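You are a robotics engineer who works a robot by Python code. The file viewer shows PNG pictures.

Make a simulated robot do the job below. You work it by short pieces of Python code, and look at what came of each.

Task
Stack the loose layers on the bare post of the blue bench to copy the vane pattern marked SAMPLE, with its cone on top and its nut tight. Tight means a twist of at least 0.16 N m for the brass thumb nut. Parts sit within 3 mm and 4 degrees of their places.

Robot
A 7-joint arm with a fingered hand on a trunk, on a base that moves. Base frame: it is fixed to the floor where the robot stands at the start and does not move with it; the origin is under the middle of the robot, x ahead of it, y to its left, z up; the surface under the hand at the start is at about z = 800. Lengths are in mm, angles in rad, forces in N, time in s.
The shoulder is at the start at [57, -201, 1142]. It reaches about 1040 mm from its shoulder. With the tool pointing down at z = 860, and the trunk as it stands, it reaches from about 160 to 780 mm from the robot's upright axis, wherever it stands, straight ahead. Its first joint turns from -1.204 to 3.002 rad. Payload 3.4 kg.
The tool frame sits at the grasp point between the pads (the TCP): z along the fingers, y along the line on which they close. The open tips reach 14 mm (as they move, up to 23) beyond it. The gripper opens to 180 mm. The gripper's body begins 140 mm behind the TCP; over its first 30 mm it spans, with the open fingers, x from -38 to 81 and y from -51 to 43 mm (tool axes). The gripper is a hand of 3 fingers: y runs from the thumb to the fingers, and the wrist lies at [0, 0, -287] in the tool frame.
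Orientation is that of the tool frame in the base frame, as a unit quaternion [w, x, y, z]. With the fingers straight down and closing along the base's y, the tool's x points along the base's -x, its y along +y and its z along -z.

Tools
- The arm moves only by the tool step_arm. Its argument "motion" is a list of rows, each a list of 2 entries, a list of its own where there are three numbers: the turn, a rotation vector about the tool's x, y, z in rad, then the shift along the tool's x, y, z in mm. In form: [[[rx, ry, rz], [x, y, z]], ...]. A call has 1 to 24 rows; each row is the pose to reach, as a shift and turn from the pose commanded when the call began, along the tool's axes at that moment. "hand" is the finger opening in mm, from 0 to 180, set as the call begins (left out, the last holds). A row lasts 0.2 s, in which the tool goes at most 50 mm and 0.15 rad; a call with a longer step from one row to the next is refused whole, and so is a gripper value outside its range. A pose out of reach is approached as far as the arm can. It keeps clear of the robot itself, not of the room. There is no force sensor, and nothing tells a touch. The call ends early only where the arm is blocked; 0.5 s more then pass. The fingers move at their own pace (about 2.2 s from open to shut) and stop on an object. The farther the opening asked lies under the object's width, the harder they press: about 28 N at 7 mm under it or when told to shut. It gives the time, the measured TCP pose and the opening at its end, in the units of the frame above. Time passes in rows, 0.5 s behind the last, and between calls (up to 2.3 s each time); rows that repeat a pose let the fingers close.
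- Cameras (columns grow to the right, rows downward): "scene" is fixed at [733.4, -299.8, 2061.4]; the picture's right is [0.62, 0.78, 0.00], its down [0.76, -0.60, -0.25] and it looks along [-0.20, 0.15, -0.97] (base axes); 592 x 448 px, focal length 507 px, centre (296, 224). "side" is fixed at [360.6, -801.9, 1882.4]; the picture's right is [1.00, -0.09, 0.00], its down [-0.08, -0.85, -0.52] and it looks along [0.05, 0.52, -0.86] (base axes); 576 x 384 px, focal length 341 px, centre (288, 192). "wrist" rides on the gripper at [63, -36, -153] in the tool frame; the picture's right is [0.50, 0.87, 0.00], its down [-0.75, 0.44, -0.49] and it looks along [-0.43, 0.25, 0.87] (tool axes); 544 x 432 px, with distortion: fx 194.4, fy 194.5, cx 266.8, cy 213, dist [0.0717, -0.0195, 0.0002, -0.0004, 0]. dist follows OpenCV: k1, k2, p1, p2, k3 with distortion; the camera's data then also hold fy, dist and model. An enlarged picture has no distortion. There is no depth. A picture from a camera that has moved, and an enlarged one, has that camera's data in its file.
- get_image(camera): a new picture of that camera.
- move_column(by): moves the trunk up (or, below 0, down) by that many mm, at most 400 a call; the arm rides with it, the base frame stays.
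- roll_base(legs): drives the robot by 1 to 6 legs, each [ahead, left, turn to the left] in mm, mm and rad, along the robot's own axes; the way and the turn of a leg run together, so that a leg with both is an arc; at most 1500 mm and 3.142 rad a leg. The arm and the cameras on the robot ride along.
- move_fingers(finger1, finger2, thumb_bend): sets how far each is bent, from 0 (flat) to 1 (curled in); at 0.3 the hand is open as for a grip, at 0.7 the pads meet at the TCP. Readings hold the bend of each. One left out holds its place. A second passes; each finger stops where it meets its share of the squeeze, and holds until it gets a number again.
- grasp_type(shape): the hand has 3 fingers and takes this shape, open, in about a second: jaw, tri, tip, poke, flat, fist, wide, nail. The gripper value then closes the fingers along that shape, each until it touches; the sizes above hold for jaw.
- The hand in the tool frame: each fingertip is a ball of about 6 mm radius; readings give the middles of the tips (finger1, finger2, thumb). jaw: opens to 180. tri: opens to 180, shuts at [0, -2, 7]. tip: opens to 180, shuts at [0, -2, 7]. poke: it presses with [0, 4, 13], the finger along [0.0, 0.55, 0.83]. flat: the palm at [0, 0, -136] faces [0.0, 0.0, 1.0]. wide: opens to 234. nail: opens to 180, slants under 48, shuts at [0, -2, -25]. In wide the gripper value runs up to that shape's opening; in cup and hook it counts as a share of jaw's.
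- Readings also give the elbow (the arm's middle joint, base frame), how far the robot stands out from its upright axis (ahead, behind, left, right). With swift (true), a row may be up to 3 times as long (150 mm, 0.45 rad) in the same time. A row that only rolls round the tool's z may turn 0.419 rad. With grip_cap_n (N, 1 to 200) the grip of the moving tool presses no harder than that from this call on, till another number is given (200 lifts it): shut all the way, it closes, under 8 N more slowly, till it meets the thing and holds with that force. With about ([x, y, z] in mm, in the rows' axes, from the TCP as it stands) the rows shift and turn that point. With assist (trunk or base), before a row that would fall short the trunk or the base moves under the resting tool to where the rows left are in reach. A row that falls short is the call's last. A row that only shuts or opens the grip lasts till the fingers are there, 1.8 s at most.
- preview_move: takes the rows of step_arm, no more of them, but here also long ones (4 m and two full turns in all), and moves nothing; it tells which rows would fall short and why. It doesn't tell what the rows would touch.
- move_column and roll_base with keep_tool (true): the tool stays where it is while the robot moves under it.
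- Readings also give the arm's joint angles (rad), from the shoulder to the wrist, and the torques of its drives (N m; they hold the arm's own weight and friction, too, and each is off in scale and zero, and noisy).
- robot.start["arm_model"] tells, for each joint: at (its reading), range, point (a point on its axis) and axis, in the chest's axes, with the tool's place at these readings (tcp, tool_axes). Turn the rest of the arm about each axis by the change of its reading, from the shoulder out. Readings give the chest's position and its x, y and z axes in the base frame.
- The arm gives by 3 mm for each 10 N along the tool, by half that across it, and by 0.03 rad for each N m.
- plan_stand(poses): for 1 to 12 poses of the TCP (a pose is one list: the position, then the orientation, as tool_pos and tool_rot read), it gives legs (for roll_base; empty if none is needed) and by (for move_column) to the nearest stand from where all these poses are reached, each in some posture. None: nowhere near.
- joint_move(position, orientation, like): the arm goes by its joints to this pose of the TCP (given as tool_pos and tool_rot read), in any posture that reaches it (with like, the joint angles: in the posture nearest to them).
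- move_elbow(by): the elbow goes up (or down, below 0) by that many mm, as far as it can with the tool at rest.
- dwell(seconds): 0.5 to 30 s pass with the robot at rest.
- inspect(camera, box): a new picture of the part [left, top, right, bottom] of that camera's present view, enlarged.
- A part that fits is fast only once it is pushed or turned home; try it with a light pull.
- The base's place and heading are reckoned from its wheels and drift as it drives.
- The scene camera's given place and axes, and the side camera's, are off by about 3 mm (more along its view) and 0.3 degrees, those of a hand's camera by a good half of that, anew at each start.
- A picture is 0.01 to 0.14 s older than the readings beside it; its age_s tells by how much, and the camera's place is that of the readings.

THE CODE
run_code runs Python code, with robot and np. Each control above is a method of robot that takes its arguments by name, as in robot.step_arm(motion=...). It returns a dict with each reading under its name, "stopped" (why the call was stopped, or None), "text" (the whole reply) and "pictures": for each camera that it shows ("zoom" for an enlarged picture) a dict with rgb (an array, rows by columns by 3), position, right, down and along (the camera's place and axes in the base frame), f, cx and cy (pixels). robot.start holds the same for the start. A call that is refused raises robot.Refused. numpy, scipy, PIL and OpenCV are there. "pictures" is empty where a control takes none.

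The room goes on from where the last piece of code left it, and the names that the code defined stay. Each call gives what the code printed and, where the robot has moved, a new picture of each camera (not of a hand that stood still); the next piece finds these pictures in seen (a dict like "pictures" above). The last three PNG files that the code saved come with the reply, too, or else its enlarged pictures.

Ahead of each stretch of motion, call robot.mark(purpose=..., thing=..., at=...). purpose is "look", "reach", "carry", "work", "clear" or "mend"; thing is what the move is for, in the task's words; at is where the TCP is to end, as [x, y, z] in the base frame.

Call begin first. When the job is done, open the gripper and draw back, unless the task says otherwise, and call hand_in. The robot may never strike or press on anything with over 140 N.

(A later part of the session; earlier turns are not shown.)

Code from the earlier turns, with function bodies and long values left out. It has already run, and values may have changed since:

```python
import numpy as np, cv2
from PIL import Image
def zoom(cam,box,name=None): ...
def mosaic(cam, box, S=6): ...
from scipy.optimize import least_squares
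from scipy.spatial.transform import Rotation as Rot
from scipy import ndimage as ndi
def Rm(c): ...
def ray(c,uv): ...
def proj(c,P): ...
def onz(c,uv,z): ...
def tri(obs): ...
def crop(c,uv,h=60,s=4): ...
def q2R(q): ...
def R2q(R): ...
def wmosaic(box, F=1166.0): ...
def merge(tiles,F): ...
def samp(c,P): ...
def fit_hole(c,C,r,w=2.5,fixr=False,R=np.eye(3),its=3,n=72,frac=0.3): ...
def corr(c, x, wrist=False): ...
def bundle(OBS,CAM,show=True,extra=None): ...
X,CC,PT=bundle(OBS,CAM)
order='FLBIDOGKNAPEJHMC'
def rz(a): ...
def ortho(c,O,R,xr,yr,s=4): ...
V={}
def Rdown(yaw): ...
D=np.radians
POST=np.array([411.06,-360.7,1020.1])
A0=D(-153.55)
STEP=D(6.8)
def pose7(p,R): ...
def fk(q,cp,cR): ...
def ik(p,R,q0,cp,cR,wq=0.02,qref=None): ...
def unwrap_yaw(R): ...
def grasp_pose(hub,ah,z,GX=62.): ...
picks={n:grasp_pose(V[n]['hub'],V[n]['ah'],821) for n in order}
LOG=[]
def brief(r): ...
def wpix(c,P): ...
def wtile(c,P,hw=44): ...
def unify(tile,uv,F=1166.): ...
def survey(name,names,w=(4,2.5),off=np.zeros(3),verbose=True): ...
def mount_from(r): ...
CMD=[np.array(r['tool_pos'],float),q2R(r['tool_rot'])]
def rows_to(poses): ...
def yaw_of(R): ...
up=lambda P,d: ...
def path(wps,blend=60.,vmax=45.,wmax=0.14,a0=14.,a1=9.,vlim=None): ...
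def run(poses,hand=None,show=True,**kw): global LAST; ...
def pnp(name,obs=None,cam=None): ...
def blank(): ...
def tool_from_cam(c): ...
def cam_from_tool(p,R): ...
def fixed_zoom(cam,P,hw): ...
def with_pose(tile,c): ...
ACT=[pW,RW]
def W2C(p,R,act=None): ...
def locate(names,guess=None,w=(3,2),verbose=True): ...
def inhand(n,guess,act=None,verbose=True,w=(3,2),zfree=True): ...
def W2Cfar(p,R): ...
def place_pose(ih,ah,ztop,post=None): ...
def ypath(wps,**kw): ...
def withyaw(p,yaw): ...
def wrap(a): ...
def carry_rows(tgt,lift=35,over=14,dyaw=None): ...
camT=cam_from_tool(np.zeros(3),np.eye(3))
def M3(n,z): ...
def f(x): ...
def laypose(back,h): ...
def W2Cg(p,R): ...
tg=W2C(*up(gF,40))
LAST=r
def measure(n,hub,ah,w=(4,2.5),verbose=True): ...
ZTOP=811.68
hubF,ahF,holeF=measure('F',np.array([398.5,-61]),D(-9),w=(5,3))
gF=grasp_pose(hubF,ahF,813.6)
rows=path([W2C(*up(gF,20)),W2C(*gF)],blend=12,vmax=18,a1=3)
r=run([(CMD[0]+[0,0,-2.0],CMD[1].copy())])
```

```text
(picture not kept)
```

```python
r=run([(CMD[0]+[0,0,3.2],CMD[1].copy())],show=False)
r=run([(CMD[0].copy(),CMD[1].copy())],hand=42,grip_cap_n=12)
locate('GEONM',tuple(ACT))
ih=inhand('F',([62,-2.9,4.5],np.pi+D(7.7)))
t_before=with_pose(wtile(camT,np.array([0,-3,6.]),hw=60),camT)
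robot.mark(purpose='carry',thing='first layer (short light vane with red tip)',at=[float(v) for v in W2Cfar(*place_pose(ih,A0,830))[0]])
r=run([(CMD[0]+[0,0,3],CMD[1].copy()),(CMD[0]+[0,0,9],CMD[1].copy())])
ih2=inhand('F',(ih['hub'],ih['ang']))
t_after=with_pose(wtile(camT,np.array([0,-3,6.]),hw=60),camT)
Image.fromarray(np.hstack([t_before['rgb'],t_after['rgb']])).resize((1632,648)).save('c.png')
```

```text
t 37.7 stop None pos [465.1, -65.3, 814.6] yaw 175.30 z-axis [0.0021, 0.0019] w 46.2 tips [[25.6, 16.6, 7.3], [-27.9, 15.7, 6.0], [0.2, -29.5, 8.1]]
   q [1.389, 1.185, -1.915, 2.297, 1.14, -1.239, -0.288] tq [12.72, 2.97, 7.16, 3.52, -0.79, -0.07, 0.03] elbow [256.3, -335.1, 1234.4] chest [68.3, 203.8, 1278.8] base [58.5, 211.5, 0.003]
   rows 1 meas-cmd [0.25 1.72 1.41] [0.0008, -0.0034, -0.0006]
locate w12 ['Ghole', 'Ehub', 'Ehole', 'Nhub', 'Nhole', 'Mhub', 'Mhole'] rms px 0.31 
   tool [464.3  -61.91 816.33] yaw 175.65 z [0.0009, -0.0001] vs guess [0.03 0.4  0.48] [0.0007, 0.0005, 0.0002]
inhand F hub [62.59 -2.55  4.58] ang -172.38 scale 1.0005 (by hub r 0.9969) r 8.356 3.243 inl 1.0 1.0
t 38.7 stop None pos [464.9, -65.4, 821.8] yaw 175.30 z-axis [0.0001, 0.002] w 41.0 tips [[22.3, 13.6, 7.3], [-23.8, 14.7, 6.9], [0.4, -28.1, 8.4]]
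   q [1.398, 1.19, -1.906, 2.309, 1.154, -1.255, -0.288] tq [14.4, 3.08, 8.8, 3.71, -0.82, -0.18, 0.01] elbow [251.7, -336.4, 1232.4] chest [69.8, 203.4, 1278.4] base [58.5, 211.5, 0.003]
   rows 2 meas-cmd [ 0.05  1.62 -0.39] [0.0009, -0.0014, -0.0006]
inhand F hub [61.82 -2.26  7.77] ang -172.86 scale 1.0203 (by hub r 1.0303) r 8.085 3.252 inl 0.9861111111111112 1.0
at 39 s; pictures: scene, wrist, side, c.png
```

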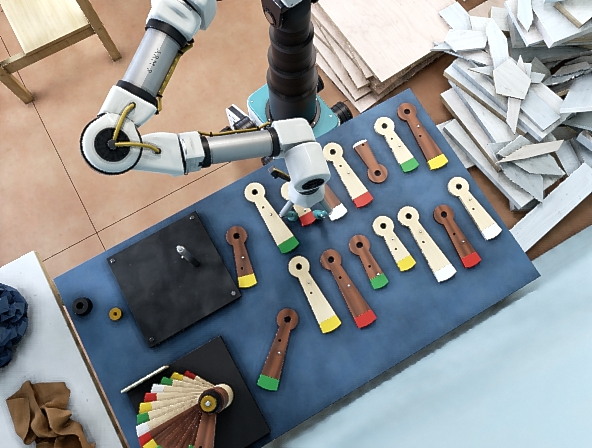

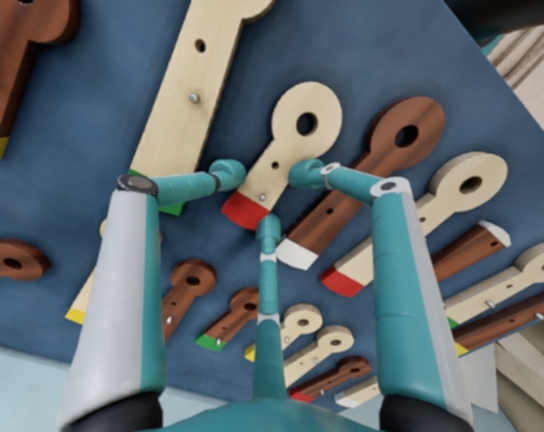

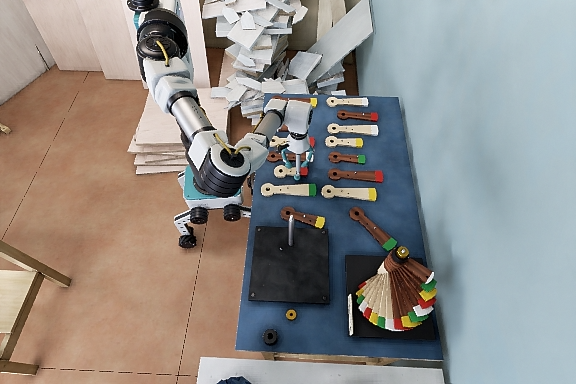

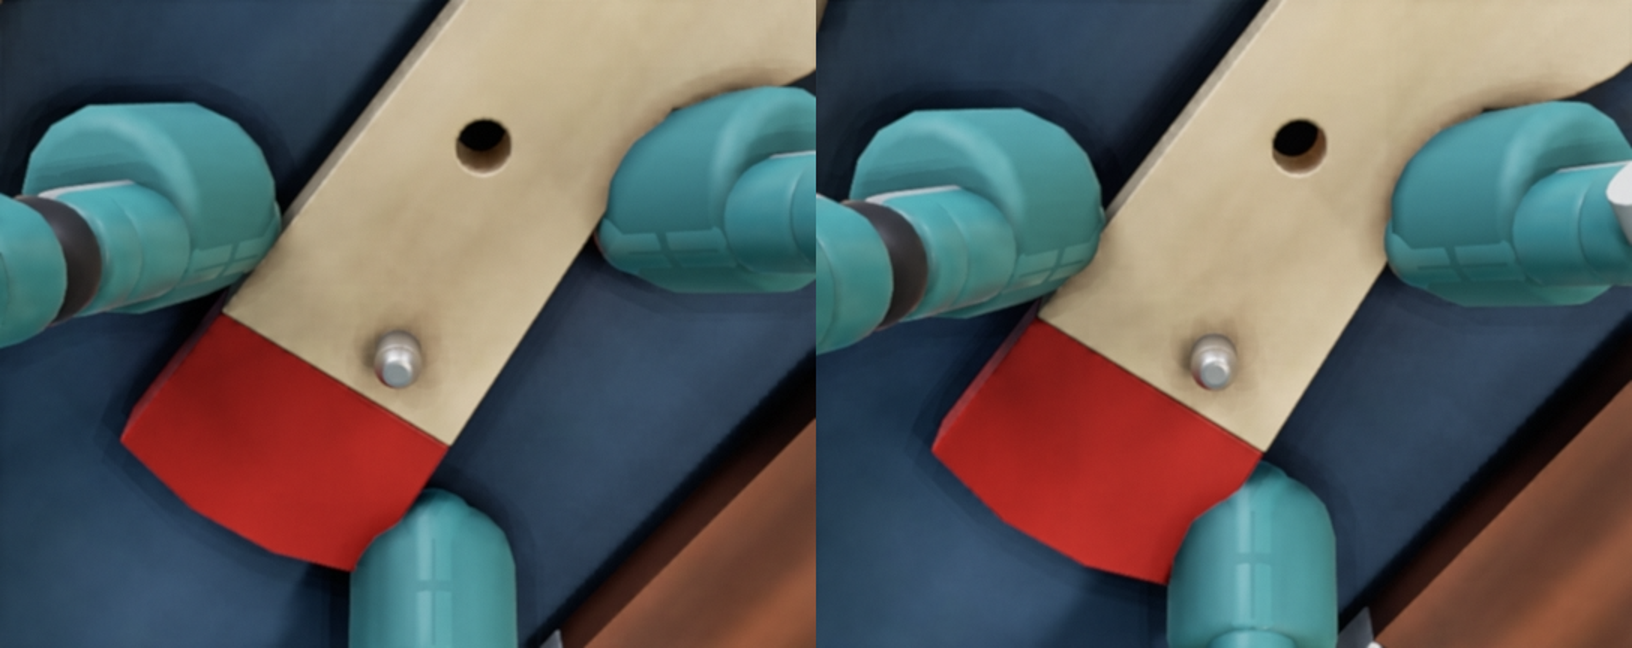

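```python
LEN={'F':102,'L':124,'B':141,'I':155,'D':166,'O':174,'G':179,'K':182,'N':181,'A':177,'P':168,'E':158,'J':146,'H':132,'M':117,'C':100}
def vane_model(n):
    P=[];N=[];G=[]
    def add(p,nn,g): P.append(p);N.append(nn);G.append(g)
    for t in np.arange(0,360,6):
        e=np.array([np.cos(D(t)),np.sin(D(t))]); add(8.33*e,e,'hub')
    for t in np.arange(0,360,12):
        e=np.array([np.cos(D(t)),np.sin(D(t))]); add([V[n]['rh'],0]+3.25*e,e,'hole')
    for t in np.arange(60,310,4):
        e=np.array([np.cos(D(t)),np.sin(D(t))]); add(25.9*e,-e,'rim')
    L=min(LEN[n]-8,130)
    for x in np.arange(26,L,1.5):
        add([x,12.1+x*np.tan(D(7.7))],[np.sin(D(7.7)),-np.cos(D(7.7))],'ccw')
        add([x,-12.0-x*np.tan(D(0.8))],[np.sin(D(.8)),np.cos(D(.8))],'cw')
    ax=np.array([np.cos(D(3.45)),np.sin(D(3.45))]); ay=np.array([-ax[1],ax[0]])
    if n=='F':
        for y in np.arange(-15,15.1,1.): add(ax*73.9+ay*y,ax,'paint')
    return np.c_[np.array(P),np.zeros(len(P))],np.c_[np.array(N),np.zeros(len(P))],np.array(G)
def edge_obs(tiles,P,N,G,p,R,w=1.2,tips=None):
    """for each model point the edge found along its normal: (tile, uv)"""
    ss=np.arange(-w,w+1e-6,0.04); out=[]
    Q=p+P@R.T
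    for t in tiles:
        uv=proj(t,Q); H,W=t['rgb'].shape[:2]
        ok=(uv[:,0]>18)&(uv[:,0]<W-18)&(uv[:,1]>18)&(uv[:,1]<H-18)
        ii=np.where(ok)[0]
        if not len(ii): continue
        S=Q[ii][:,None,:]+(N[ii]@R.T)[:,None,:]*ss[None,:,None]
        I=samp(t,S)
        teal=((I[...,1]-I[...,0]>18)&(I[...,1]>I[...,2]-8)&(I[...,2]-I[...,0]>15)&(I[...,2]>0.8*I[...,1])).any(1)
        Gd=np.linalg.norm(ndi.gaussian_filter1d(I,2,axis=1,order=1),axis=2)
        for a_,i in enumerate(ii):
            if teal[a_]: continue
            g=Gd[a_]; pk=[j for j in range(3,len(g)-3) if g[j]>=g[j-1] and g[j]>g[j+1] and g[j]>0.35*g.max() and g[j]>0.8]
            if pk: out.append((t,i,proj(t,S[a_,pk[-1]])))
    return out
def fit_pose(tiles,n,p,R,ws=(2.5,1.5,0.8,0.6),off=None,verbose=True,prior=None):
    P,N,G=vane_model(n); p=np.array(p,float)
    if off: P=P+N*np.array([off.get(g,0) for g in G])[:,None]
    for w in ws:
        ob=edge_obs(tiles,P,N,G,p,R,w)
        ii=np.array([o[1] for o in ob]); rays=np.array([ray(o[0],o[2]) for o in ob]); C=np.array([o[0]['position'] for o in ob])
        def f(x):
            R2=Rot.from_rotvec(x[3:]).as_matrix()@R; p2=p+x[:3]
            lam=((p2-C)@R2[:,2])/(rays@R2[:,2]); Y=(C+rays*lam[:,None]-p2)@R2
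            return np.einsum('ij,ij->i',Y-P[ii],N[ii])
        s=least_squares(f,np.zeros(6),loss='cauchy',f_scale=max(0.07,w/8),x_scale=[1,1,1,.02,.02,.02])
        R=Rot.from_rotvec(s.x[3:]).as_matrix()@R; p=p+s.x[:3]
    res={g:(round(float(np.median(s.fun[G[ii]==g])),2),int((abs(s.fun[G[ii]==g])<0.2).sum())) for g in np.unique(G[ii])}
    if verbose: print('pose',n,'hub',p,'ang %.2f'%np.degrees(np.arctan2(R[1,0],R[0,0])),'pitch(hub low +) %.2f roll %.2f'%(-np.degrees(np.arcsin(R[2,0])),np.degrees(np.arcsin(R[2,1]))),res)
    return p,R,res
def Rv_of(ang): return np.array([[np.cos(ang),np.sin(ang),0],[np.sin(ang),-np.cos(ang),0],[0,0,-1.]])
pb,Rb,resb=fit_pose([ih['t1'],ih['t2'],t_before],'F',ih['hub'],Rv_of(ih['ang']))
pa,Ra,resa=fit_pose([ih2['t1'],ih2['t2'],t_after],'F',ih2['hub']+[0,0,1],Rot.from_rotvec([0,-0.08,0]).as_matrix()@Rv_of(ih2['ang']))
for tp in LOG[-2]['fingertips']: print('before',Rb.T@(np.array(tp)-pb))
for tp in LOG[-1]['fingertips']: print('after',Ra.T@(np.array(tp)-pa))
blank()
```

```text
pose F hub [62.52 -2.49  4.93] ang -172.50 pitch(hub low +) 0.07 roll -0.03 {np.str_('ccw'): (-0.0, 46), np.str_('cw'): (-0.0, 76), np.str_('hole'): (0.0, 59), np.str_('hub'): (0.04, 55), np.str_('paint'): (0.0, 41), np.str_('rim'): (0.03, 30)}
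pose F hub [61.81 -1.8  10.03] ang -172.02 pitch(hub low +) 4.54 roll -0.33 {np.str_('ccw'): (-0.04, 34), np.str_('cw'): (0.0, 71), np.str_('hole'): (0.04, 61), np.str_('hub'): (0.04, 66), np.str_('paint'): (0.0, 42), np.str_('rim'): (0.0, 41)}
before [34.11 23.75 -2.42]
before [87.27 29.84 -1.18]
before [ 65.31 -18.64  -3.23]
after [37.09 20.74 -0.33]
after [82.47 28.21 -3.57]
after [ 64.39 -17.54  -3.38]
at 39 s; pictures: c.png
```

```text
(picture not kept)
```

```python
def hand_tiles(n,p,R):
    rh=V[n]['rh']
    return [with_pose(wtile(camT,p+R@np.array([5.,0,0])),camT),with_pose(wtile(camT,p+R@np.array([max(50,rh-12),3,0]),hw=50),camT)]
g=robot.get_image(camera='wrist'); print(g['text'],{k_:v for k_,v in g.items() if k_ not in ('pictures','text')})
pa2,Ra2,_=fit_pose(hand_tiles('F',pa,Ra),'F',pa,Ra,ws=(1.5,0.8,0.6))
P=ACT[0]+[0,0,3]
tS=fixed_zoom('side',P,22); tC=fixed_zoom('scene',P,24)
Image.fromarray(np.hstack([tS['rgb'],tC['rgb'][32:416]])).resize((1752,576)).save('c.png')
```

```text
taken {'stopped': None, 'taken': ''}
pose F hub [61.8  -1.81 10.01] ang -172.04 pitch(hub low +) 4.53 roll -0.32 {np.str_('ccw'): (-0.04, 22), np.str_('cw'): (0.04, 41), np.str_('hole'): (0.01, 37), np.str_('hub'): (0.04, 52), np.str_('paint'): (0.0, 31), np.str_('rim'): (0.02, 38)}
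at 39 s; pictures: c.png
```

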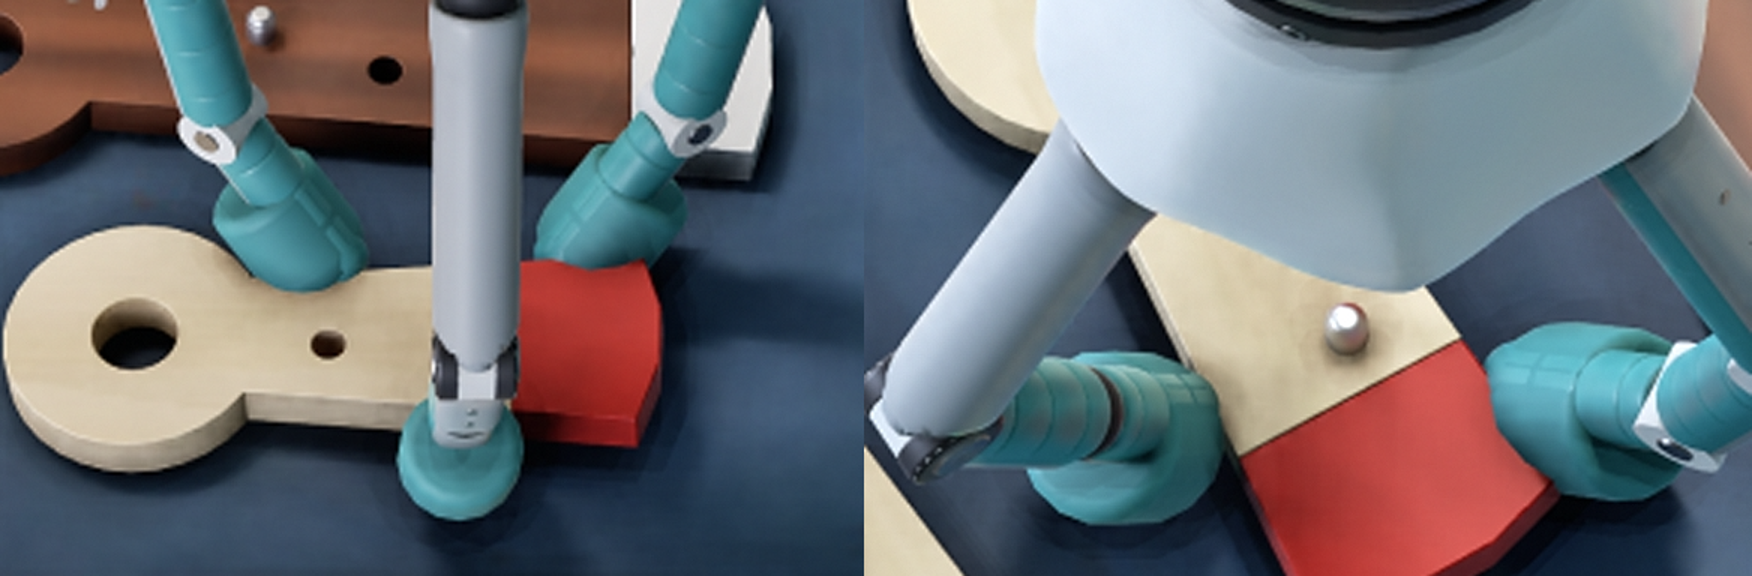

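```python
robot.mark(purpose='mend',thing='first layer, gripped askew: set it flat and grip anew',at=[float(v) for v in CMD[0]+[0,0,-8]])
r=run([(CMD[0]+[0,0,-3],CMD[1].copy()),(CMD[0]+[0,0,-6],CMD[1].copy())],show=False)
r=run([(CMD[0]+[0,0,-1.5],CMD[1].copy()),(CMD[0]+[0,0,-2.6],CMD[1].copy())],hand=56,grip_cap_n=200)
locate('GEONM',(np.array([464.3,-61.9,816.5]),ACT[1]))
p0_,R0_,_=fit_pose(hand_tiles('F',pb,Rb),'F',pb,Rb)
hold=lambda n:[(CMD[0].copy(),CMD[1].copy())]*n
r=run(hold(3),hand=41)
p1_,R1_,_=fit_pose(hand_tiles('F',p0_,R0_),'F',p0_,R0_)
for tp in r['fingertips']: print('tip in vane',R1_.T@(np.array(tp)-p1_))
t_before=with_pose(wtile(camT,np.array([0,-3,6.]),hw=60),camT)
tS=fixed_zoom('side',ACT[0]+[0,0,-5],22)
Image.fromarray(np.hstack([t_before['rgb'][:384],tS['rgb']])).resize((1680,576)).save('c.png')
```

```text
t 40.8 stop None pos [464.8, -66.2, 813.2] yaw 175.30 z-axis [0.0001, 0.002] w 56.0 tips [[27.5, 16.9, 7.0], [-26.5, 16.8, 6.7], [0.3, -34.9, 7.3]]
   q [1.386, 1.187, -1.909, 2.297, 1.141, -1.243, -0.29] tq [13.75, 4.16, 8.17, 3.76, -0.91, -0.08, -0.03] elbow [256.4, -332.4, 1233.5] chest [69.7, 203.5, 1278.5] base [58.5, 211.5, 0.003]
   rows 2 meas-cmd [-0.05  0.82 -0.39] [0.0009, -0.0014, -0.0006]
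locate w13 ['Ghole', 'Ehub', 'Ehole', 'Nhub', 'Nhole', 'Mhub', 'Mhole'] rms px 0.28 
   tool [464.4  -62.66 816.18] yaw 175.66 z [-0.0007, -0.0004] vs guess [ 0.1  -0.76 -0.32] [-0.0003, 0.0015, 0.0001]
pose F hub [61.9  -1.97  4.85] ang -172.32 pitch(hub low +) 0.13 roll -0.15 {np.str_('ccw'): (-0.05, 31), np.str_('cw'): (0.0, 55), np.str_('hole'): (0.0, 30), np.str_('hub'): (0.04, 51), np.str_('paint'): (0.0, 31), np.str_('rim'): (0.02, 34)}
t 42.3 stop None pos [464.7, -66.3, 812.9] yaw 175.30 z-axis [0.0001, 0.002] w 44.4 tips [[21.3, 11.9, 6.6], [-20.4, 11.7, 6.0], [-0.7, -29.7, 7.0]]
   q [1.384, 1.187, -1.909, 2.297, 1.141, -1.241, -0.29] tq [14.03, 3.28, 8.51, 3.71, -0.92, -0.08, -0.01] elbow [256.4, -332.4, 1233.5] chest [69.8, 203.4, 1278.4] base [58.5, 211.5, 0.003]
   rows 3 meas-cmd [-0.15  0.72 -0.69] [0.0009, -0.0014, -0.0006]
pose F hub [61.33 -4.35  4.22] ang -172.08 pitch(hub low +) 0.35 roll -0.53 {np.str_('ccw'): (-0.04, 19), np.str_('cw'): (0.03, 42), np.str_('hole'): (0.04, 39), np.str_('hub'): (0.04, 47), np.str_('paint'): (0.0, 31), np.str_('rim'): (-0.0, 31)}
tip in vane [37.4  21.59 -2.81]
tip in vane [78.73 27.14 -2.52]
tip in vane [ 64.92 -16.59  -3.03]
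at 42 s; pictures: scene, wrist, side, c.png
```

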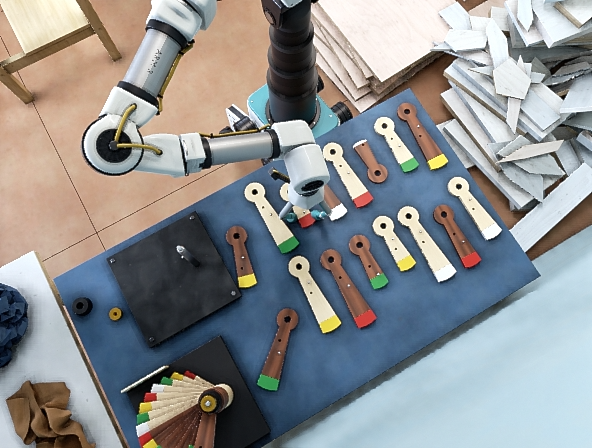

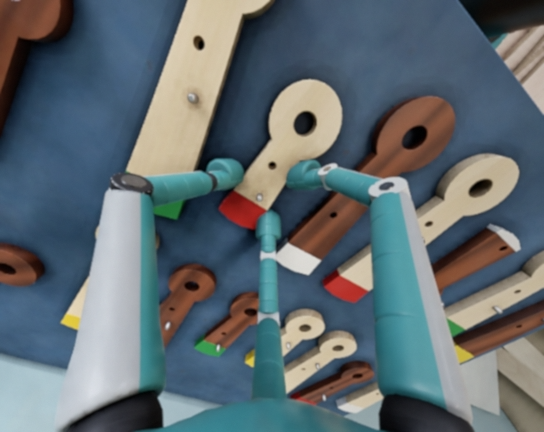

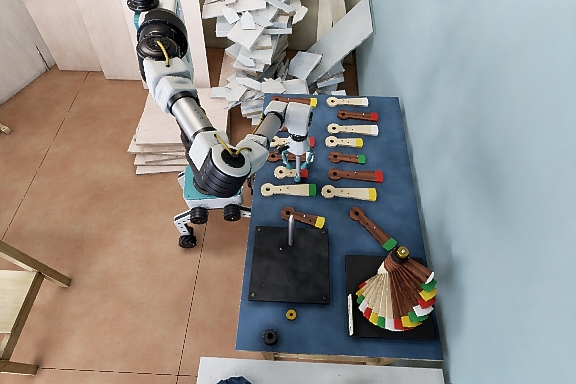

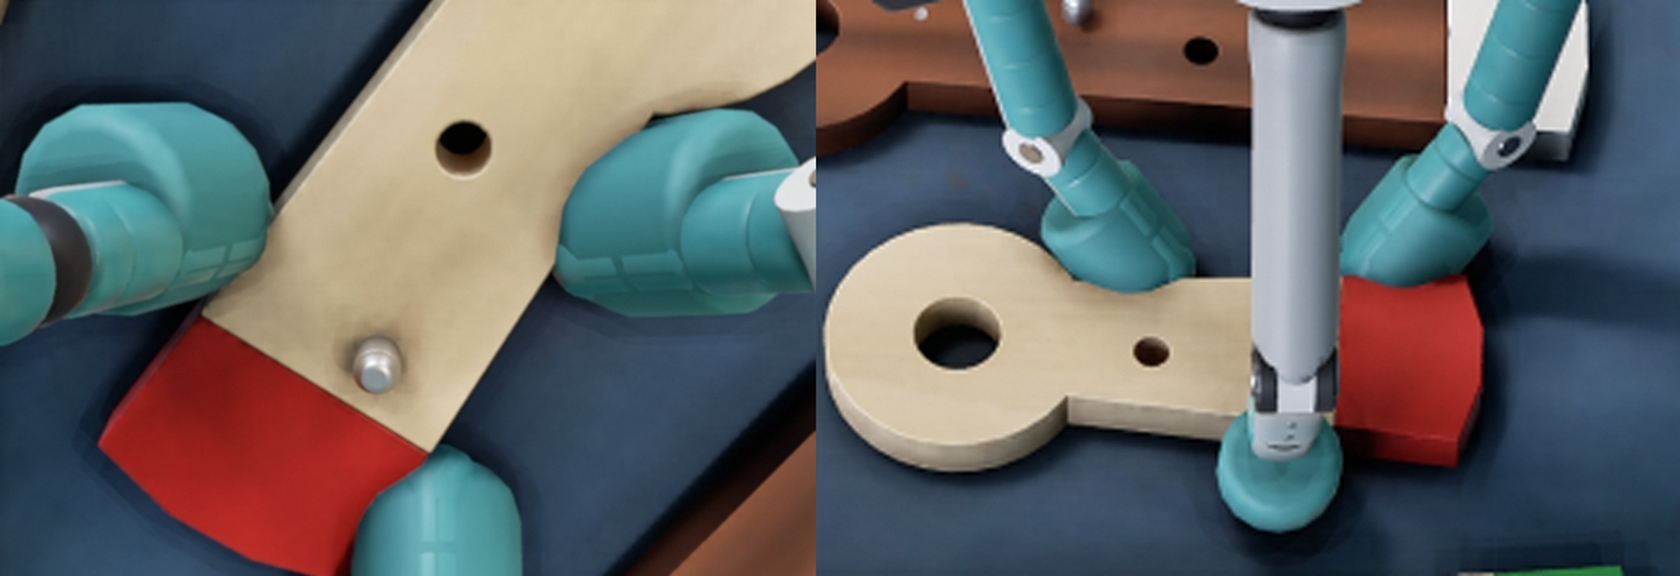

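```python
robot.mark(purpose='carry',thing='first layer (short light vane with red tip)',at=[float(v) for v in W2Cfar(*place_pose(ih,A0,830))[0]])
r=run([(CMD[0]+[0,0,z_],CMD[1].copy()) for z_ in (2,6,10,12)])
p2_,R2_,_=fit_pose(hand_tiles('F',p1_,R1_),'F',p1_,R1_)
for tp in r['fingertips']: print('tip in vane',R2_.T@(np.array(tp)-p2_))
blank()
```

```text
t 43.5 stop None pos [464.5, -66.0, 825.2] yaw 175.30 z-axis [0.0001, 0.002] w 44.2 tips [[16.3, 9.8, 4.8], [-17.1, 10.1, 5.8], [0.3, -29.1, 6.1]]
   q [1.4, 1.197, -1.897, 2.316, 1.159, -1.262, -0.291] tq [14.35, 3.94, 8.79, 3.68, -0.84, -0.17, -0.01] elbow [251.9, -333.5, 1234.9] chest [69.8, 203.4, 1278.4] base [58.5, 211.5, 0.003]
   rows 4 meas-cmd [-0.35  1.02 -0.39] [0.0009, -0.0014, -0.0006]
pose F hub [61.31 -5.73  4.39] ang -172.49 pitch(hub low +) 0.91 roll -0.95 {np.str_('ccw'): (-0.04, 14), np.str_('cw'): (0.05, 38), np.str_('hole'): (0.02, 39), np.str_('hub'): (0.05, 46), np.str_('paint'): (0.0, 31), np.str_('rim'): (0.0, 35)}
tip in vane [42.58 21.26 -1.44]
tip in vane [75.63 25.9  -3.05]
tip in vane [ 63.51 -15.24  -2.47]
at 44 s; pictures: scene, wrist, side, c.png
```

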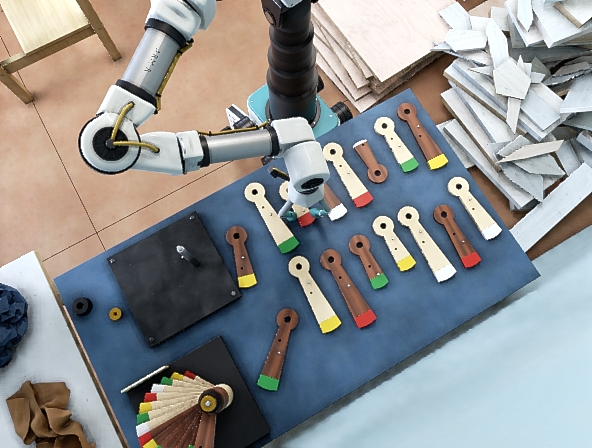

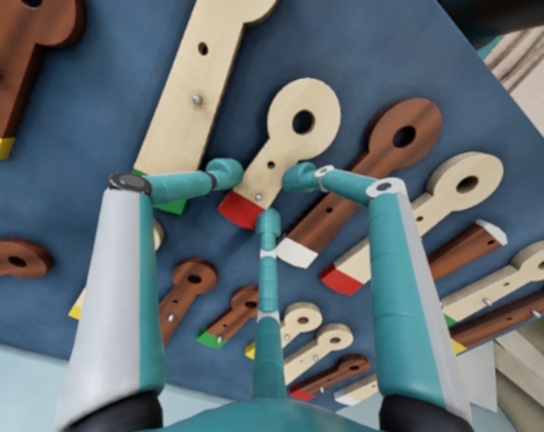

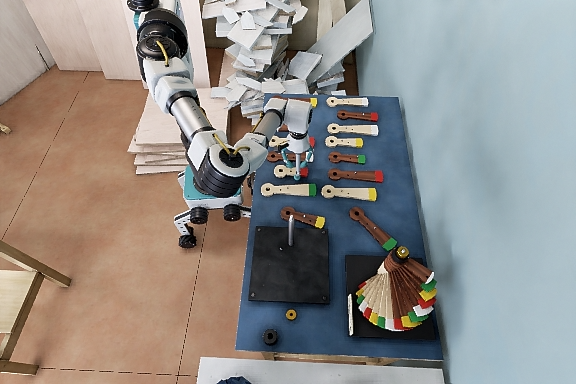

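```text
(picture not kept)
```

```python
robot.mark(purpose='mend',thing='first layer, fingers creep along its edge: set it down and grip with fixed bends',at=[float(v) for v in CMD[0]+[0,0,-12]])
r=run([(CMD[0]+[0,0,z_],CMD[1].copy()) for z_ in (-5,-10,-11.6)])
r=run([(CMD[0]+[0,0,-0.6],CMD[1].copy())]*2,hand=58)
p0_,R0_,_=fit_pose(hand_tiles('F',p2_,R1_),'F',p2_,R1_)
locate('GEONM',(np.array([464.3,-62.5,816.3]),ACT[1]))
def bend(r_): return 0.3+(96.5-r_)/225
def fingers(r1,r2,rt):
    global LAST
    r=robot.move_fingers(finger1=bend(r1),finger2=bend(r2),thumb_bend=bend(rt)); LAST=r; brief(r); return r
yedge=p0_[1]+12.0
print('edge y',yedge)
blank()
```

```text
t 44.5 stop None pos [464.7, -67.1, 814.6] yaw 175.30 z-axis [0.0001, 0.002] w 44.1 tips [[16.3, 9.8, 4.8], [-17.1, 10.1, 5.8], [0.3, -29.1, 6.1]]
   q [1.379, 1.189, -1.904, 2.299, 1.138, -1.243, -0.29] tq [13.26, 3.19, 8.18, 3.4, -0.97, -0.03, 0.02] elbow [252.4, -336.4, 1231.0] chest [69.8, 203.4, 1278.4] base [58.5, 211.5, 0.003]
   rows 3 meas-cmd [-0.15 -0.08  0.61] [0.0009, -0.0014, -0.0006]
t 46.3 stop None pos [465.2, -66.7, 815.8] yaw 175.30 z-axis [0.0001, 0.002] w 57.1 tips [[30.7, 17.9, 7.3], [-30.3, 18.3, 6.8], [0.7, -33.9, 6.5]]
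   q [1.379, 1.187, -1.904, 2.299, 1.138, -1.244, -0.29] tq [13.42, 4.26, 7.85, 3.38, -0.73, -0.26, 0.0] elbow [252.0, -336.3, 1231.5] chest [69.6, 203.7, 1278.5] base [58.5, 211.5, 0.003]
   rows 2 meas-cmd [0.35 0.32 2.41] [0.0009, -0.0014, -0.0006]
pose F hub [61.05 -5.86  4.56] ang -172.97 pitch(hub low +) 0.10 roll 0.01 {np.str_('ccw'): (-0.0, 35), np.str_('cw'): (0.0, 54), np.str_('hole'): (-0.0, 35), np.str_('hub'): (0.04, 47), np.str_('paint'): (-0.0, 31), np.str_('rim'): (-0.01, 25)}
locate w14 ['Ghole', 'Ehub', 'Ehole', 'Nhub', 'Nhole', 'Mhub', 'Mhole'] rms px 0.31 
   tool [463.91 -62.35 815.96] yaw 175.67 z [-0.0001, -0.0009] vs guess [-0.39  0.15 -0.34] [-0.0004, -0.0005, 0.0003]
edge y 6.135136261595172
at 46 s; pictures: scene, wrist, side, c.png
```

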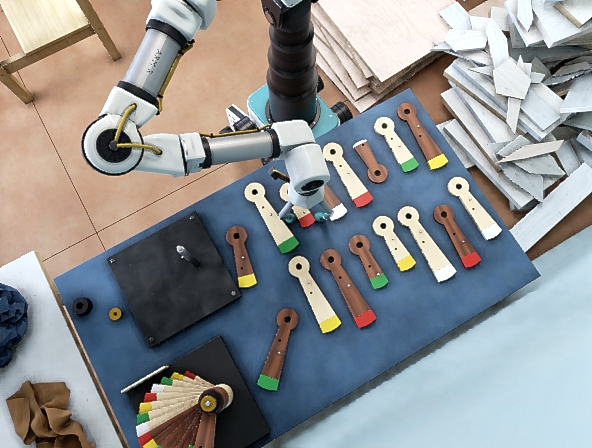

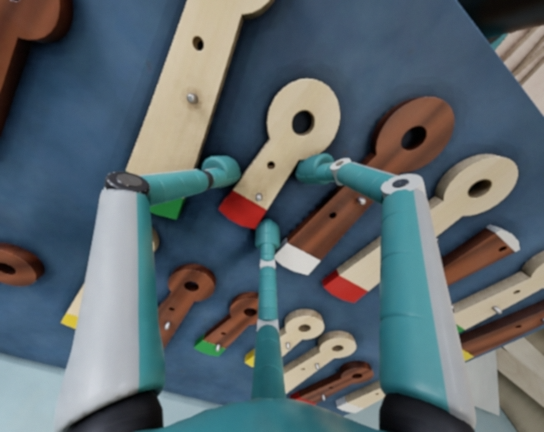

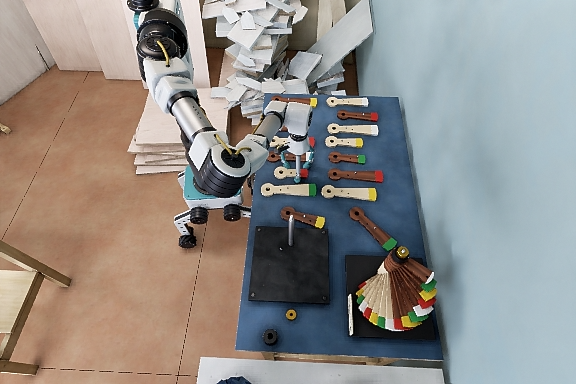

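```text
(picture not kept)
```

```python
r=fingers(27.5,27.5,25.5)
p1_,R1_,_=fit_pose(hand_tiles('F',p0_+[0,2,0],R0_),'F',p0_+[0,2,0],R0_)
for tp in r['fingertips']: print('tip in vane',R1_.T@(np.array(tp)-p1_))
robot.mark(purpose='carry',thing='first layer (short light vane with red tip)',at=[float(v) for v in W2Cfar(*place_pose(ih,A0,830))[0]])
r=run([(CMD[0]+[0,0,z_],CMD[1].copy()) for z_ in (2,6,10,12)])
p2_,R2_,_=fit_pose(hand_tiles('F',p1_,R1_),'F',p1_,R1_)
for tp in r['fingertips']: print('tip in vane',R2_.T@(np.array(tp)-p2_))
blank()
```

```text
t 47.4 stop None pos [463.9, -66.2, 816.0] yaw 175.30 z-axis [0.0022, 0.0039] w 38.9 tips [[31.3, 16.9, 8.8], [-26.6, 14.8, 8.4], [-0.7, -27.5, 8.2]]
   q [1.381, 1.19, -1.902, 2.3, 1.141, -1.243, -0.291] tq [11.68, 3.95, 6.87, 3.03, -0.63, 0.01, -0.06] elbow [252.2, -338.3, 1232.2] chest [69.2, 203.9, 1278.4] base [58.5, 211.5, 0.003]
pose F hub [60.03  0.84  6.  ] ang -170.45 pitch(hub low +) 0.26 roll 0.23 {np.str_('ccw'): (-0.03, 31), np.str_('cw'): (0.0, 40), np.str_('hole'): (-0.01, 30), np.str_('hub'): (0.04, 45), np.str_('paint'): (-0.0, 31), np.str_('rim'): (0.03, 23)}
tip in vane [25.66 20.62 -2.83]
tip in vane [83.1  28.15 -2.66]
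tip in vane [ 64.58 -17.86  -2.57]
t 48.6 stop None pos [464.0, -65.5, 824.0] yaw 175.30 z-axis [0.0001, 0.002] w 39.9 tips [[33.7, 17.0, 8.0], [-28.9, 16.0, 8.7], [0.5, -26.3, 7.3]]
   q [1.393, 1.196, -1.89, 2.314, 1.159, -1.262, -0.291] tq [14.38, 4.08, 8.78, 3.86, -0.84, -0.18, -0.02] elbow [248.6, -336.3, 1237.1] chest [69.7, 203.6, 1278.3] base [58.5, 211.5, 0.003]
   rows 4 meas-cmd [-0.85  1.52 -1.39] [0.0009, -0.0014, -0.0006]
pose F hub [61.15 -0.43  8.52] ang -172.41 pitch(hub low +) 2.36 roll 1.27 {np.str_('ccw'): (-0.01, 34), np.str_('cw'): (0.06, 35), np.str_('hole'): (0.04, 43), np.str_('hub'): (0.04, 45), np.str_('paint'): (0.01, 31), np.str_('rim'): (0.03, 27)}
tip in vane [24.91 20.91 -0.04]
tip in vane [87.01 28.26 -3.14]
tip in vane [ 63.53 -17.6   -1.79]
at 49 s; pictures: scene, wrist, side, c.png
```

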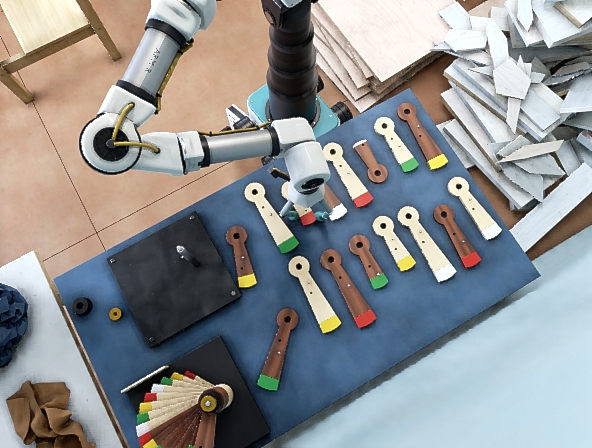

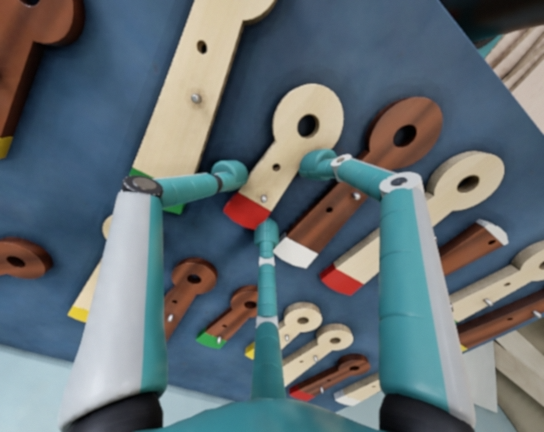

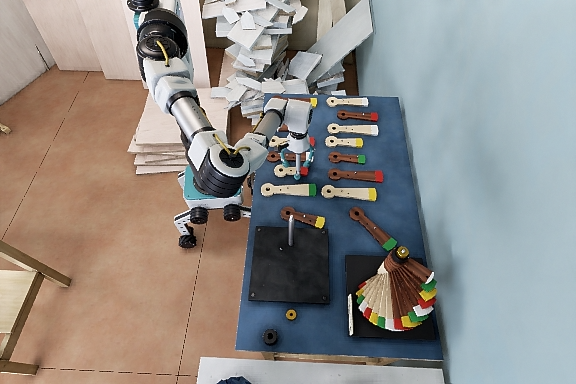

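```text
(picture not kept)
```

```python
robot.mark(purpose='mend',thing='first layer, side grip slips: set it down and grip it lengthwise',at=[float(v) for v in CMD[0]+[0,0,-9]])
r=run([(CMD[0]+[0,0,z_],CMD[1].copy()) for z_ in (-4,-7.5,-9)],show=False)
r=run(hold(1),hand=68)
locate('GEONM',(np.array([463.9,-62.3,816.8]),ACT[1]))
hubF,ahF,holeF=measure('F',ACT[0]+ACT[1]@np.array([61,-0.5,0]),D(-12),w=(4,3))
PT['Fhub']=hubF; PT['Fhole']=holeF; V['F']['hub']=hubF; V['F']['ah']=ahF
AX=D(3.45)
def t_pose(hub,ah,z,d):
    a_=ah+AX
    return np.array([hub[0]+d*np.cos(a_),hub[1]+d*np.sin(a_),z]),Rdown(a_+D(270))
ZG=816.6
gF=t_pose(hubF,ahF,ZG,62.)
tg=W2Cfar(*up(gF,26))
rows=path([(CMD[0]+[0,0,24],CMD[1].copy()),tg],blend=8,vmax=25,wmax=0.145)
pv=robot.preview_move(motion=rows_to(rows)); print(pv['text'])
if 'every row' in pv['text']:
    r=run(rows)
    r=fingers(33,33,55)
    locate('FGEONM',up(gF,26))
blank()
```

```text
t 51.2 stop None pos [465.9, -67.8, 816.9] yaw 175.30 z-axis [-0.0019, 0.0021] w 68.3 tips [[35.8, 20.3, 8.1], [-34.6, 19.4, 7.5], [0.4, -40.8, 7.0]]
   q [1.377, 1.189, -1.895, 2.3, 1.143, -1.25, -0.291] tq [13.82, 3.59, 8.43, 3.62, -0.89, -0.11, -0.02] elbow [252.7, -337.3, 1232.2] chest [68.4, 203.7, 1279.1] base [58.5, 211.5, 0.003]
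   rows 1 meas-cmd [ 1.05 -0.78  0.51] [0.001, 0.0006, -0.0006]
locate w15 ['Ghole', 'Ehub', 'Ehole', 'Nhub', 'Nhole', 'Mhub', 'Mhole'] rms px 0.28 
   tool [464.01 -62.69 817.84] yaw 175.66 z [-0.0006, 0.0005] vs guess [ 0.11 -0.39  1.04] [0.0014, 0.0005, -0.0003]
measure F [402.36 -60.05 811.68] ah -11.35 rh 38.02 8.351960667691072 1.0 3.2541884360102595 1.0
every row is in reach
fingertips at the last pose, as now bent (base frame): [[439.0, -105.0, 833.0], [450.0, -35.0, 833.0], [505.0, -78.0, 834.0]]
t 54.6 stop None pos [464.7, -72.2, 841.1] yaw -98.19 z-axis [0.0041, -0.0017] w 67.8 tips [[35.3, 19.2, 8.2], [-34.6, 19.4, 7.5], [0.4, -40.8, 7.0]]
   q [1.515, 1.21, -1.986, 2.335, 1.194, -1.251, -1.805] tq [13.23, 2.5, 8.57, 3.24, -0.86, -0.01, -0.03] elbow [248.0, -338.6, 1255.0] chest [68.6, 204.5, 1279.5] base [58.5, 211.5, 0.003]
   rows 14 meas-cmd [ 0.12  0.7  -0.04] [-0.0017, -0.0041, 0.0007]
t 55.5 stop None pos [464.6, -72.4, 840.7] yaw -98.35 z-axis [0.0028, -0.0002] w 62.7 tips [[29.1, 17.7, 8.0], [-28.8, 16.8, 7.6], [-0.2, -54.7, 6.2]]
   q [1.513, 1.211, -1.984, 2.334, 1.196, -1.25, -1.806] tq [13.65, 2.34, 8.57, 3.28, -0.95, -0.1, 0.0] elbow [247.3, -341.5, 1252.9] chest [68.6, 204.4, 1279.5] base [58.5, 211.5, 0.003]
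locate w16 ['Fhub', 'Fhole', 'Ghub', 'Ghole', 'Ehub', 'Ehole', 'Nhub', 'Nhole', 'Mhole'] rms px 0.21 
   tool [463.41 -68.63 842.51] yaw -97.87 z [0.0018, 0.0005] vs guess [-0.36 -0.06 -0.09] [0.0005, -0.0018, 0.0005]
at 56 s; pictures: scene, wrist, side, c.png
```

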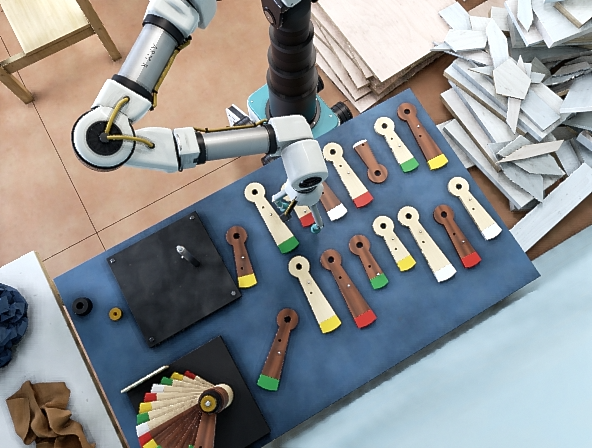

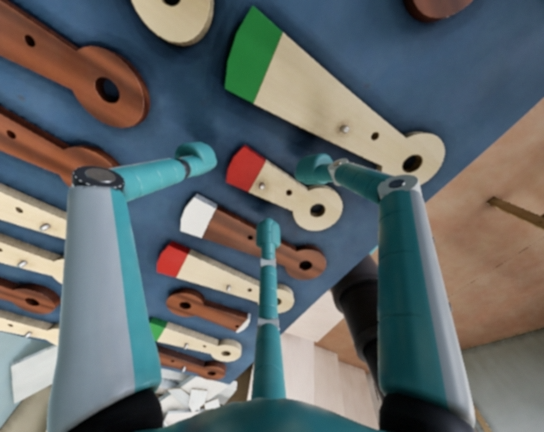

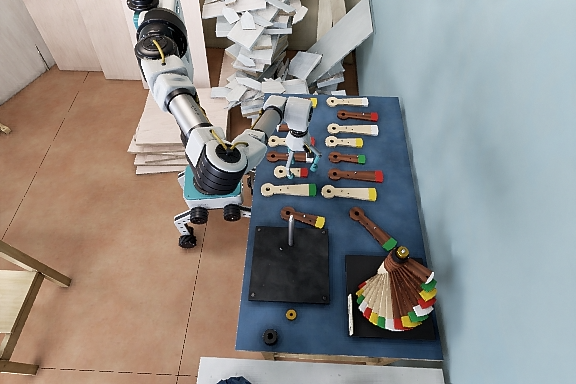

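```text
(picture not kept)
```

```python
robot.mark(purpose='reach',thing='first layer (short light vane with red tip)',at=[float(v) for v in W2C(*gF)[0]])
rows=path([W2C(*up(gF,-0.5))],vmax=14,a1=3)
r=run(rows)
locate('FGEONM',gF)
print('height',ACT[0][2])
if 816.0<ACT[0][2]<817.1:
    r=fingers(20.5,20.5,43)
    angT=D(-90)+AX
    p1_,R1_,_=fit_pose(hand_tiles('F',np.array([0,62,5.]),Rv_of(angT)),'F',np.array([0,62,5.]),Rv_of(angT))
    for tp in r['fingertips']: print('tip in vane',R1_.T@(np.array(tp)-p1_))
t_=with_pose(wtile(camT,np.array([0,10,6.]),hw=90),camT)
Image.fromarray(t_['rgb']).resize((1088,870)).save('c.png')
```

```text
t 57.0 stop None pos [464.5, -72.1, 816.3] yaw -98.35 z-axis [0.0028, -0.0002] w 62.7 tips [[29.1, 17.7, 8.0], [-28.8, 16.8, 7.6], [-0.2, -54.7, 6.2]]
   q [1.463, 1.189, -2.002, 2.295, 1.145, -1.208, -1.798] tq [13.41, 2.32, 8.6, 3.18, -1.01, -0.05, 0.02] elbow [253.9, -335.6, 1245.3] chest [68.7, 204.5, 1279.5] base [58.5, 211.5, 0.003]
   rows 5 meas-cmd [-0.44  0.75  1.57] [0.0003, -0.0046, -0.0016]
locate w17 ['Fhub', 'Fhole', 'Ghub', 'Ghole', 'Ehub', 'Ehole', 'Nhub'] rms px 0.15 
   tool [464.06 -68.68 817.  ] yaw -97.88 z [0.0011, -0.0005] vs guess [ 0.29 -0.1   0.4 ] [-0.0005, -0.0011, 0.0004]
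height 816.9987607333971
t 58.3 stop None pos [464.7, -72.0, 816.3] yaw -98.35 z-axis [0.0028, -0.0002] w 44.3 tips [[18.9, 11.2, 6.7], [-20.6, 11.4, 7.7], [-0.2, -44.8, 7.0]]
   q [1.463, 1.189, -2.002, 2.295, 1.143, -1.206, -1.798] tq [13.87, 3.22, 8.53, 3.63, -0.94, -0.09, 0.02] elbow [253.9, -335.6, 1245.3] chest [68.7, 204.4, 1279.5] base [58.5, 211.5, 0.003]
pose F hub [-1.55 61.12  3.15] ang -85.43 pitch(hub low +) -0.37 roll 1.27 {np.str_('ccw'): (0.04, 38), np.str_('cw'): (0.13, 38), np.str_('hole'): (0.04, 50), np.str_('hub'): (0.04, 86), np.str_('paint'): (0.05, 24), np.str_('rim'): (0.05, 60)}
tip in vane [ 51.42 -16.33  -3.58]
tip in vane [48.08 23.04 -3.73]
tip in vane [105.72   7.16  -3.01]
at 58 s; pictures: scene, wrist, side, c.png
```

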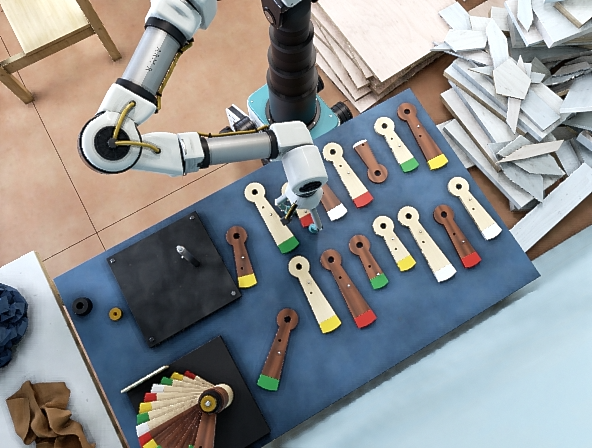

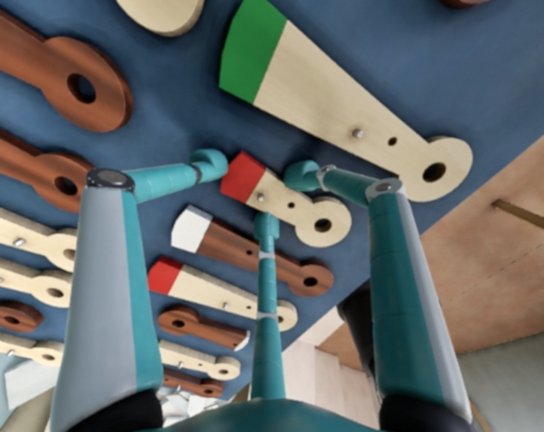

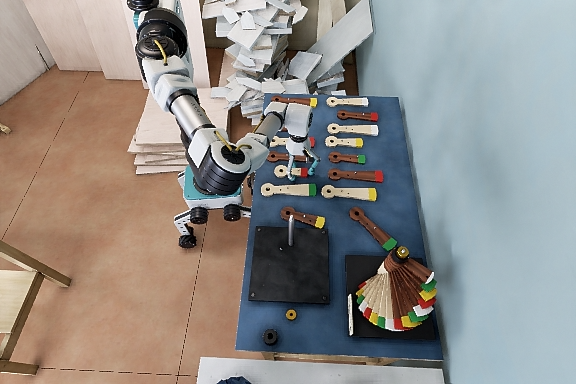

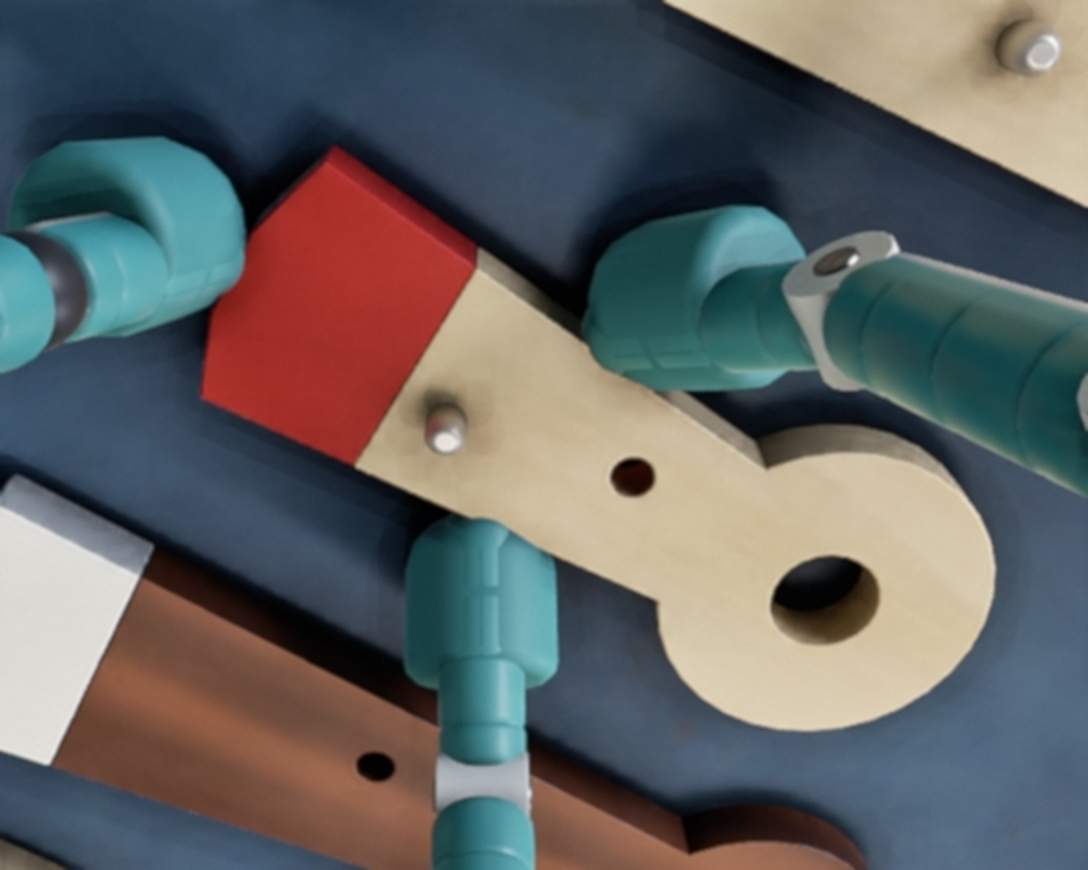

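```python
robot.mark(purpose='carry',thing='first layer (short light vane with red tip)',at=[357.,-394.,833.])
r=run([(CMD[0]+[0,0,z_],CMD[1].copy()) for z_ in (3,10,18,23,25)])
p2_,R2_,_=fit_pose(hand_tiles('F',p1_,R1_),'F',p1_,R1_)
for tp in r['fingertips']: print('tip in vane',R2_.T@(np.array(tp)-p2_))
locate('GEONM',up(tuple(ACT),24))
blank()
```

```text
t 59.6 stop None pos [464.3, -72.9, 840.0] yaw -98.35 z-axis [0.0028, -0.0002] w 44.3 tips [[18.9, 11.2, 6.7], [-20.6, 11.4, 7.7], [-0.2, -44.8, 7.0]]
   q [1.499, 1.211, -1.972, 2.332, 1.192, -1.253, -1.806] tq [14.35, 2.73, 8.76, 3.45, -0.86, -0.18, -0.05] elbow [250.1, -341.3, 1251.9] chest [68.6, 204.4, 1279.5] base [58.5, 211.5, 0.003]
   rows 5 meas-cmd [-0.64 -0.05  0.27] [0.0003, -0.0046, -0.0016]
pose F hub [-1.83 61.76  4.2 ] ang -85.65 pitch(hub low +) -0.86 roll 0.89 {np.str_('ccw'): (0.01, 41), np.str_('cw'): (0.06, 25), np.str_('hole'): (0.08, 51), np.str_('hub'): (0.05, 80), np.str_('paint'): (0.3, 9), np.str_('rim'): (0.02, 58)}
tip in vane [ 52.01 -16.8   -1.98]
tip in vane [48.83 22.58 -2.42]
tip in vane [106.4    6.48  -1.1 ]
locate w18 ['Ghub', 'Ghole', 'Ehub', 'Ehole', 'Nhub', 'Nhole', 'Mhole'] rms px 0.23 
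   tool [463.58 -68.75 841.4 ] yaw -97.87 z [0.0026, 0.0005] vs guess [-0.47 -0.07  0.4 ] [0.001, -0.0016, 0.0002]
at 60 s; pictures: scene, wrist, side, c.png
```

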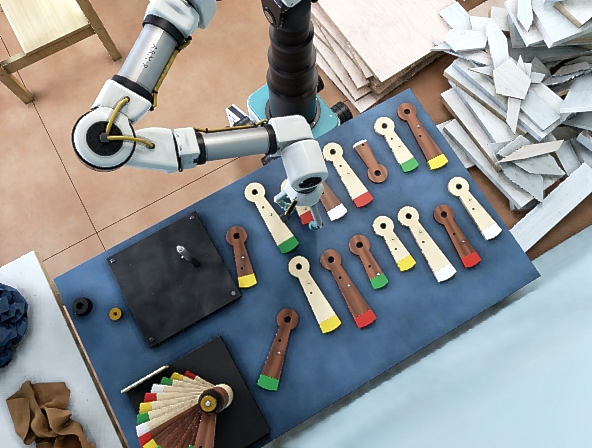

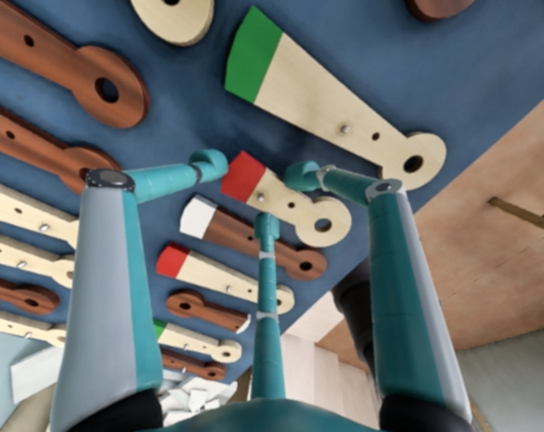

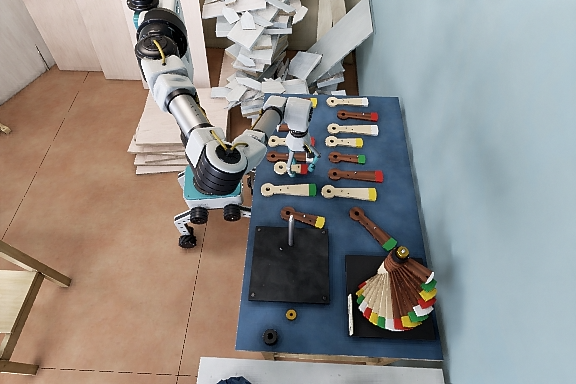

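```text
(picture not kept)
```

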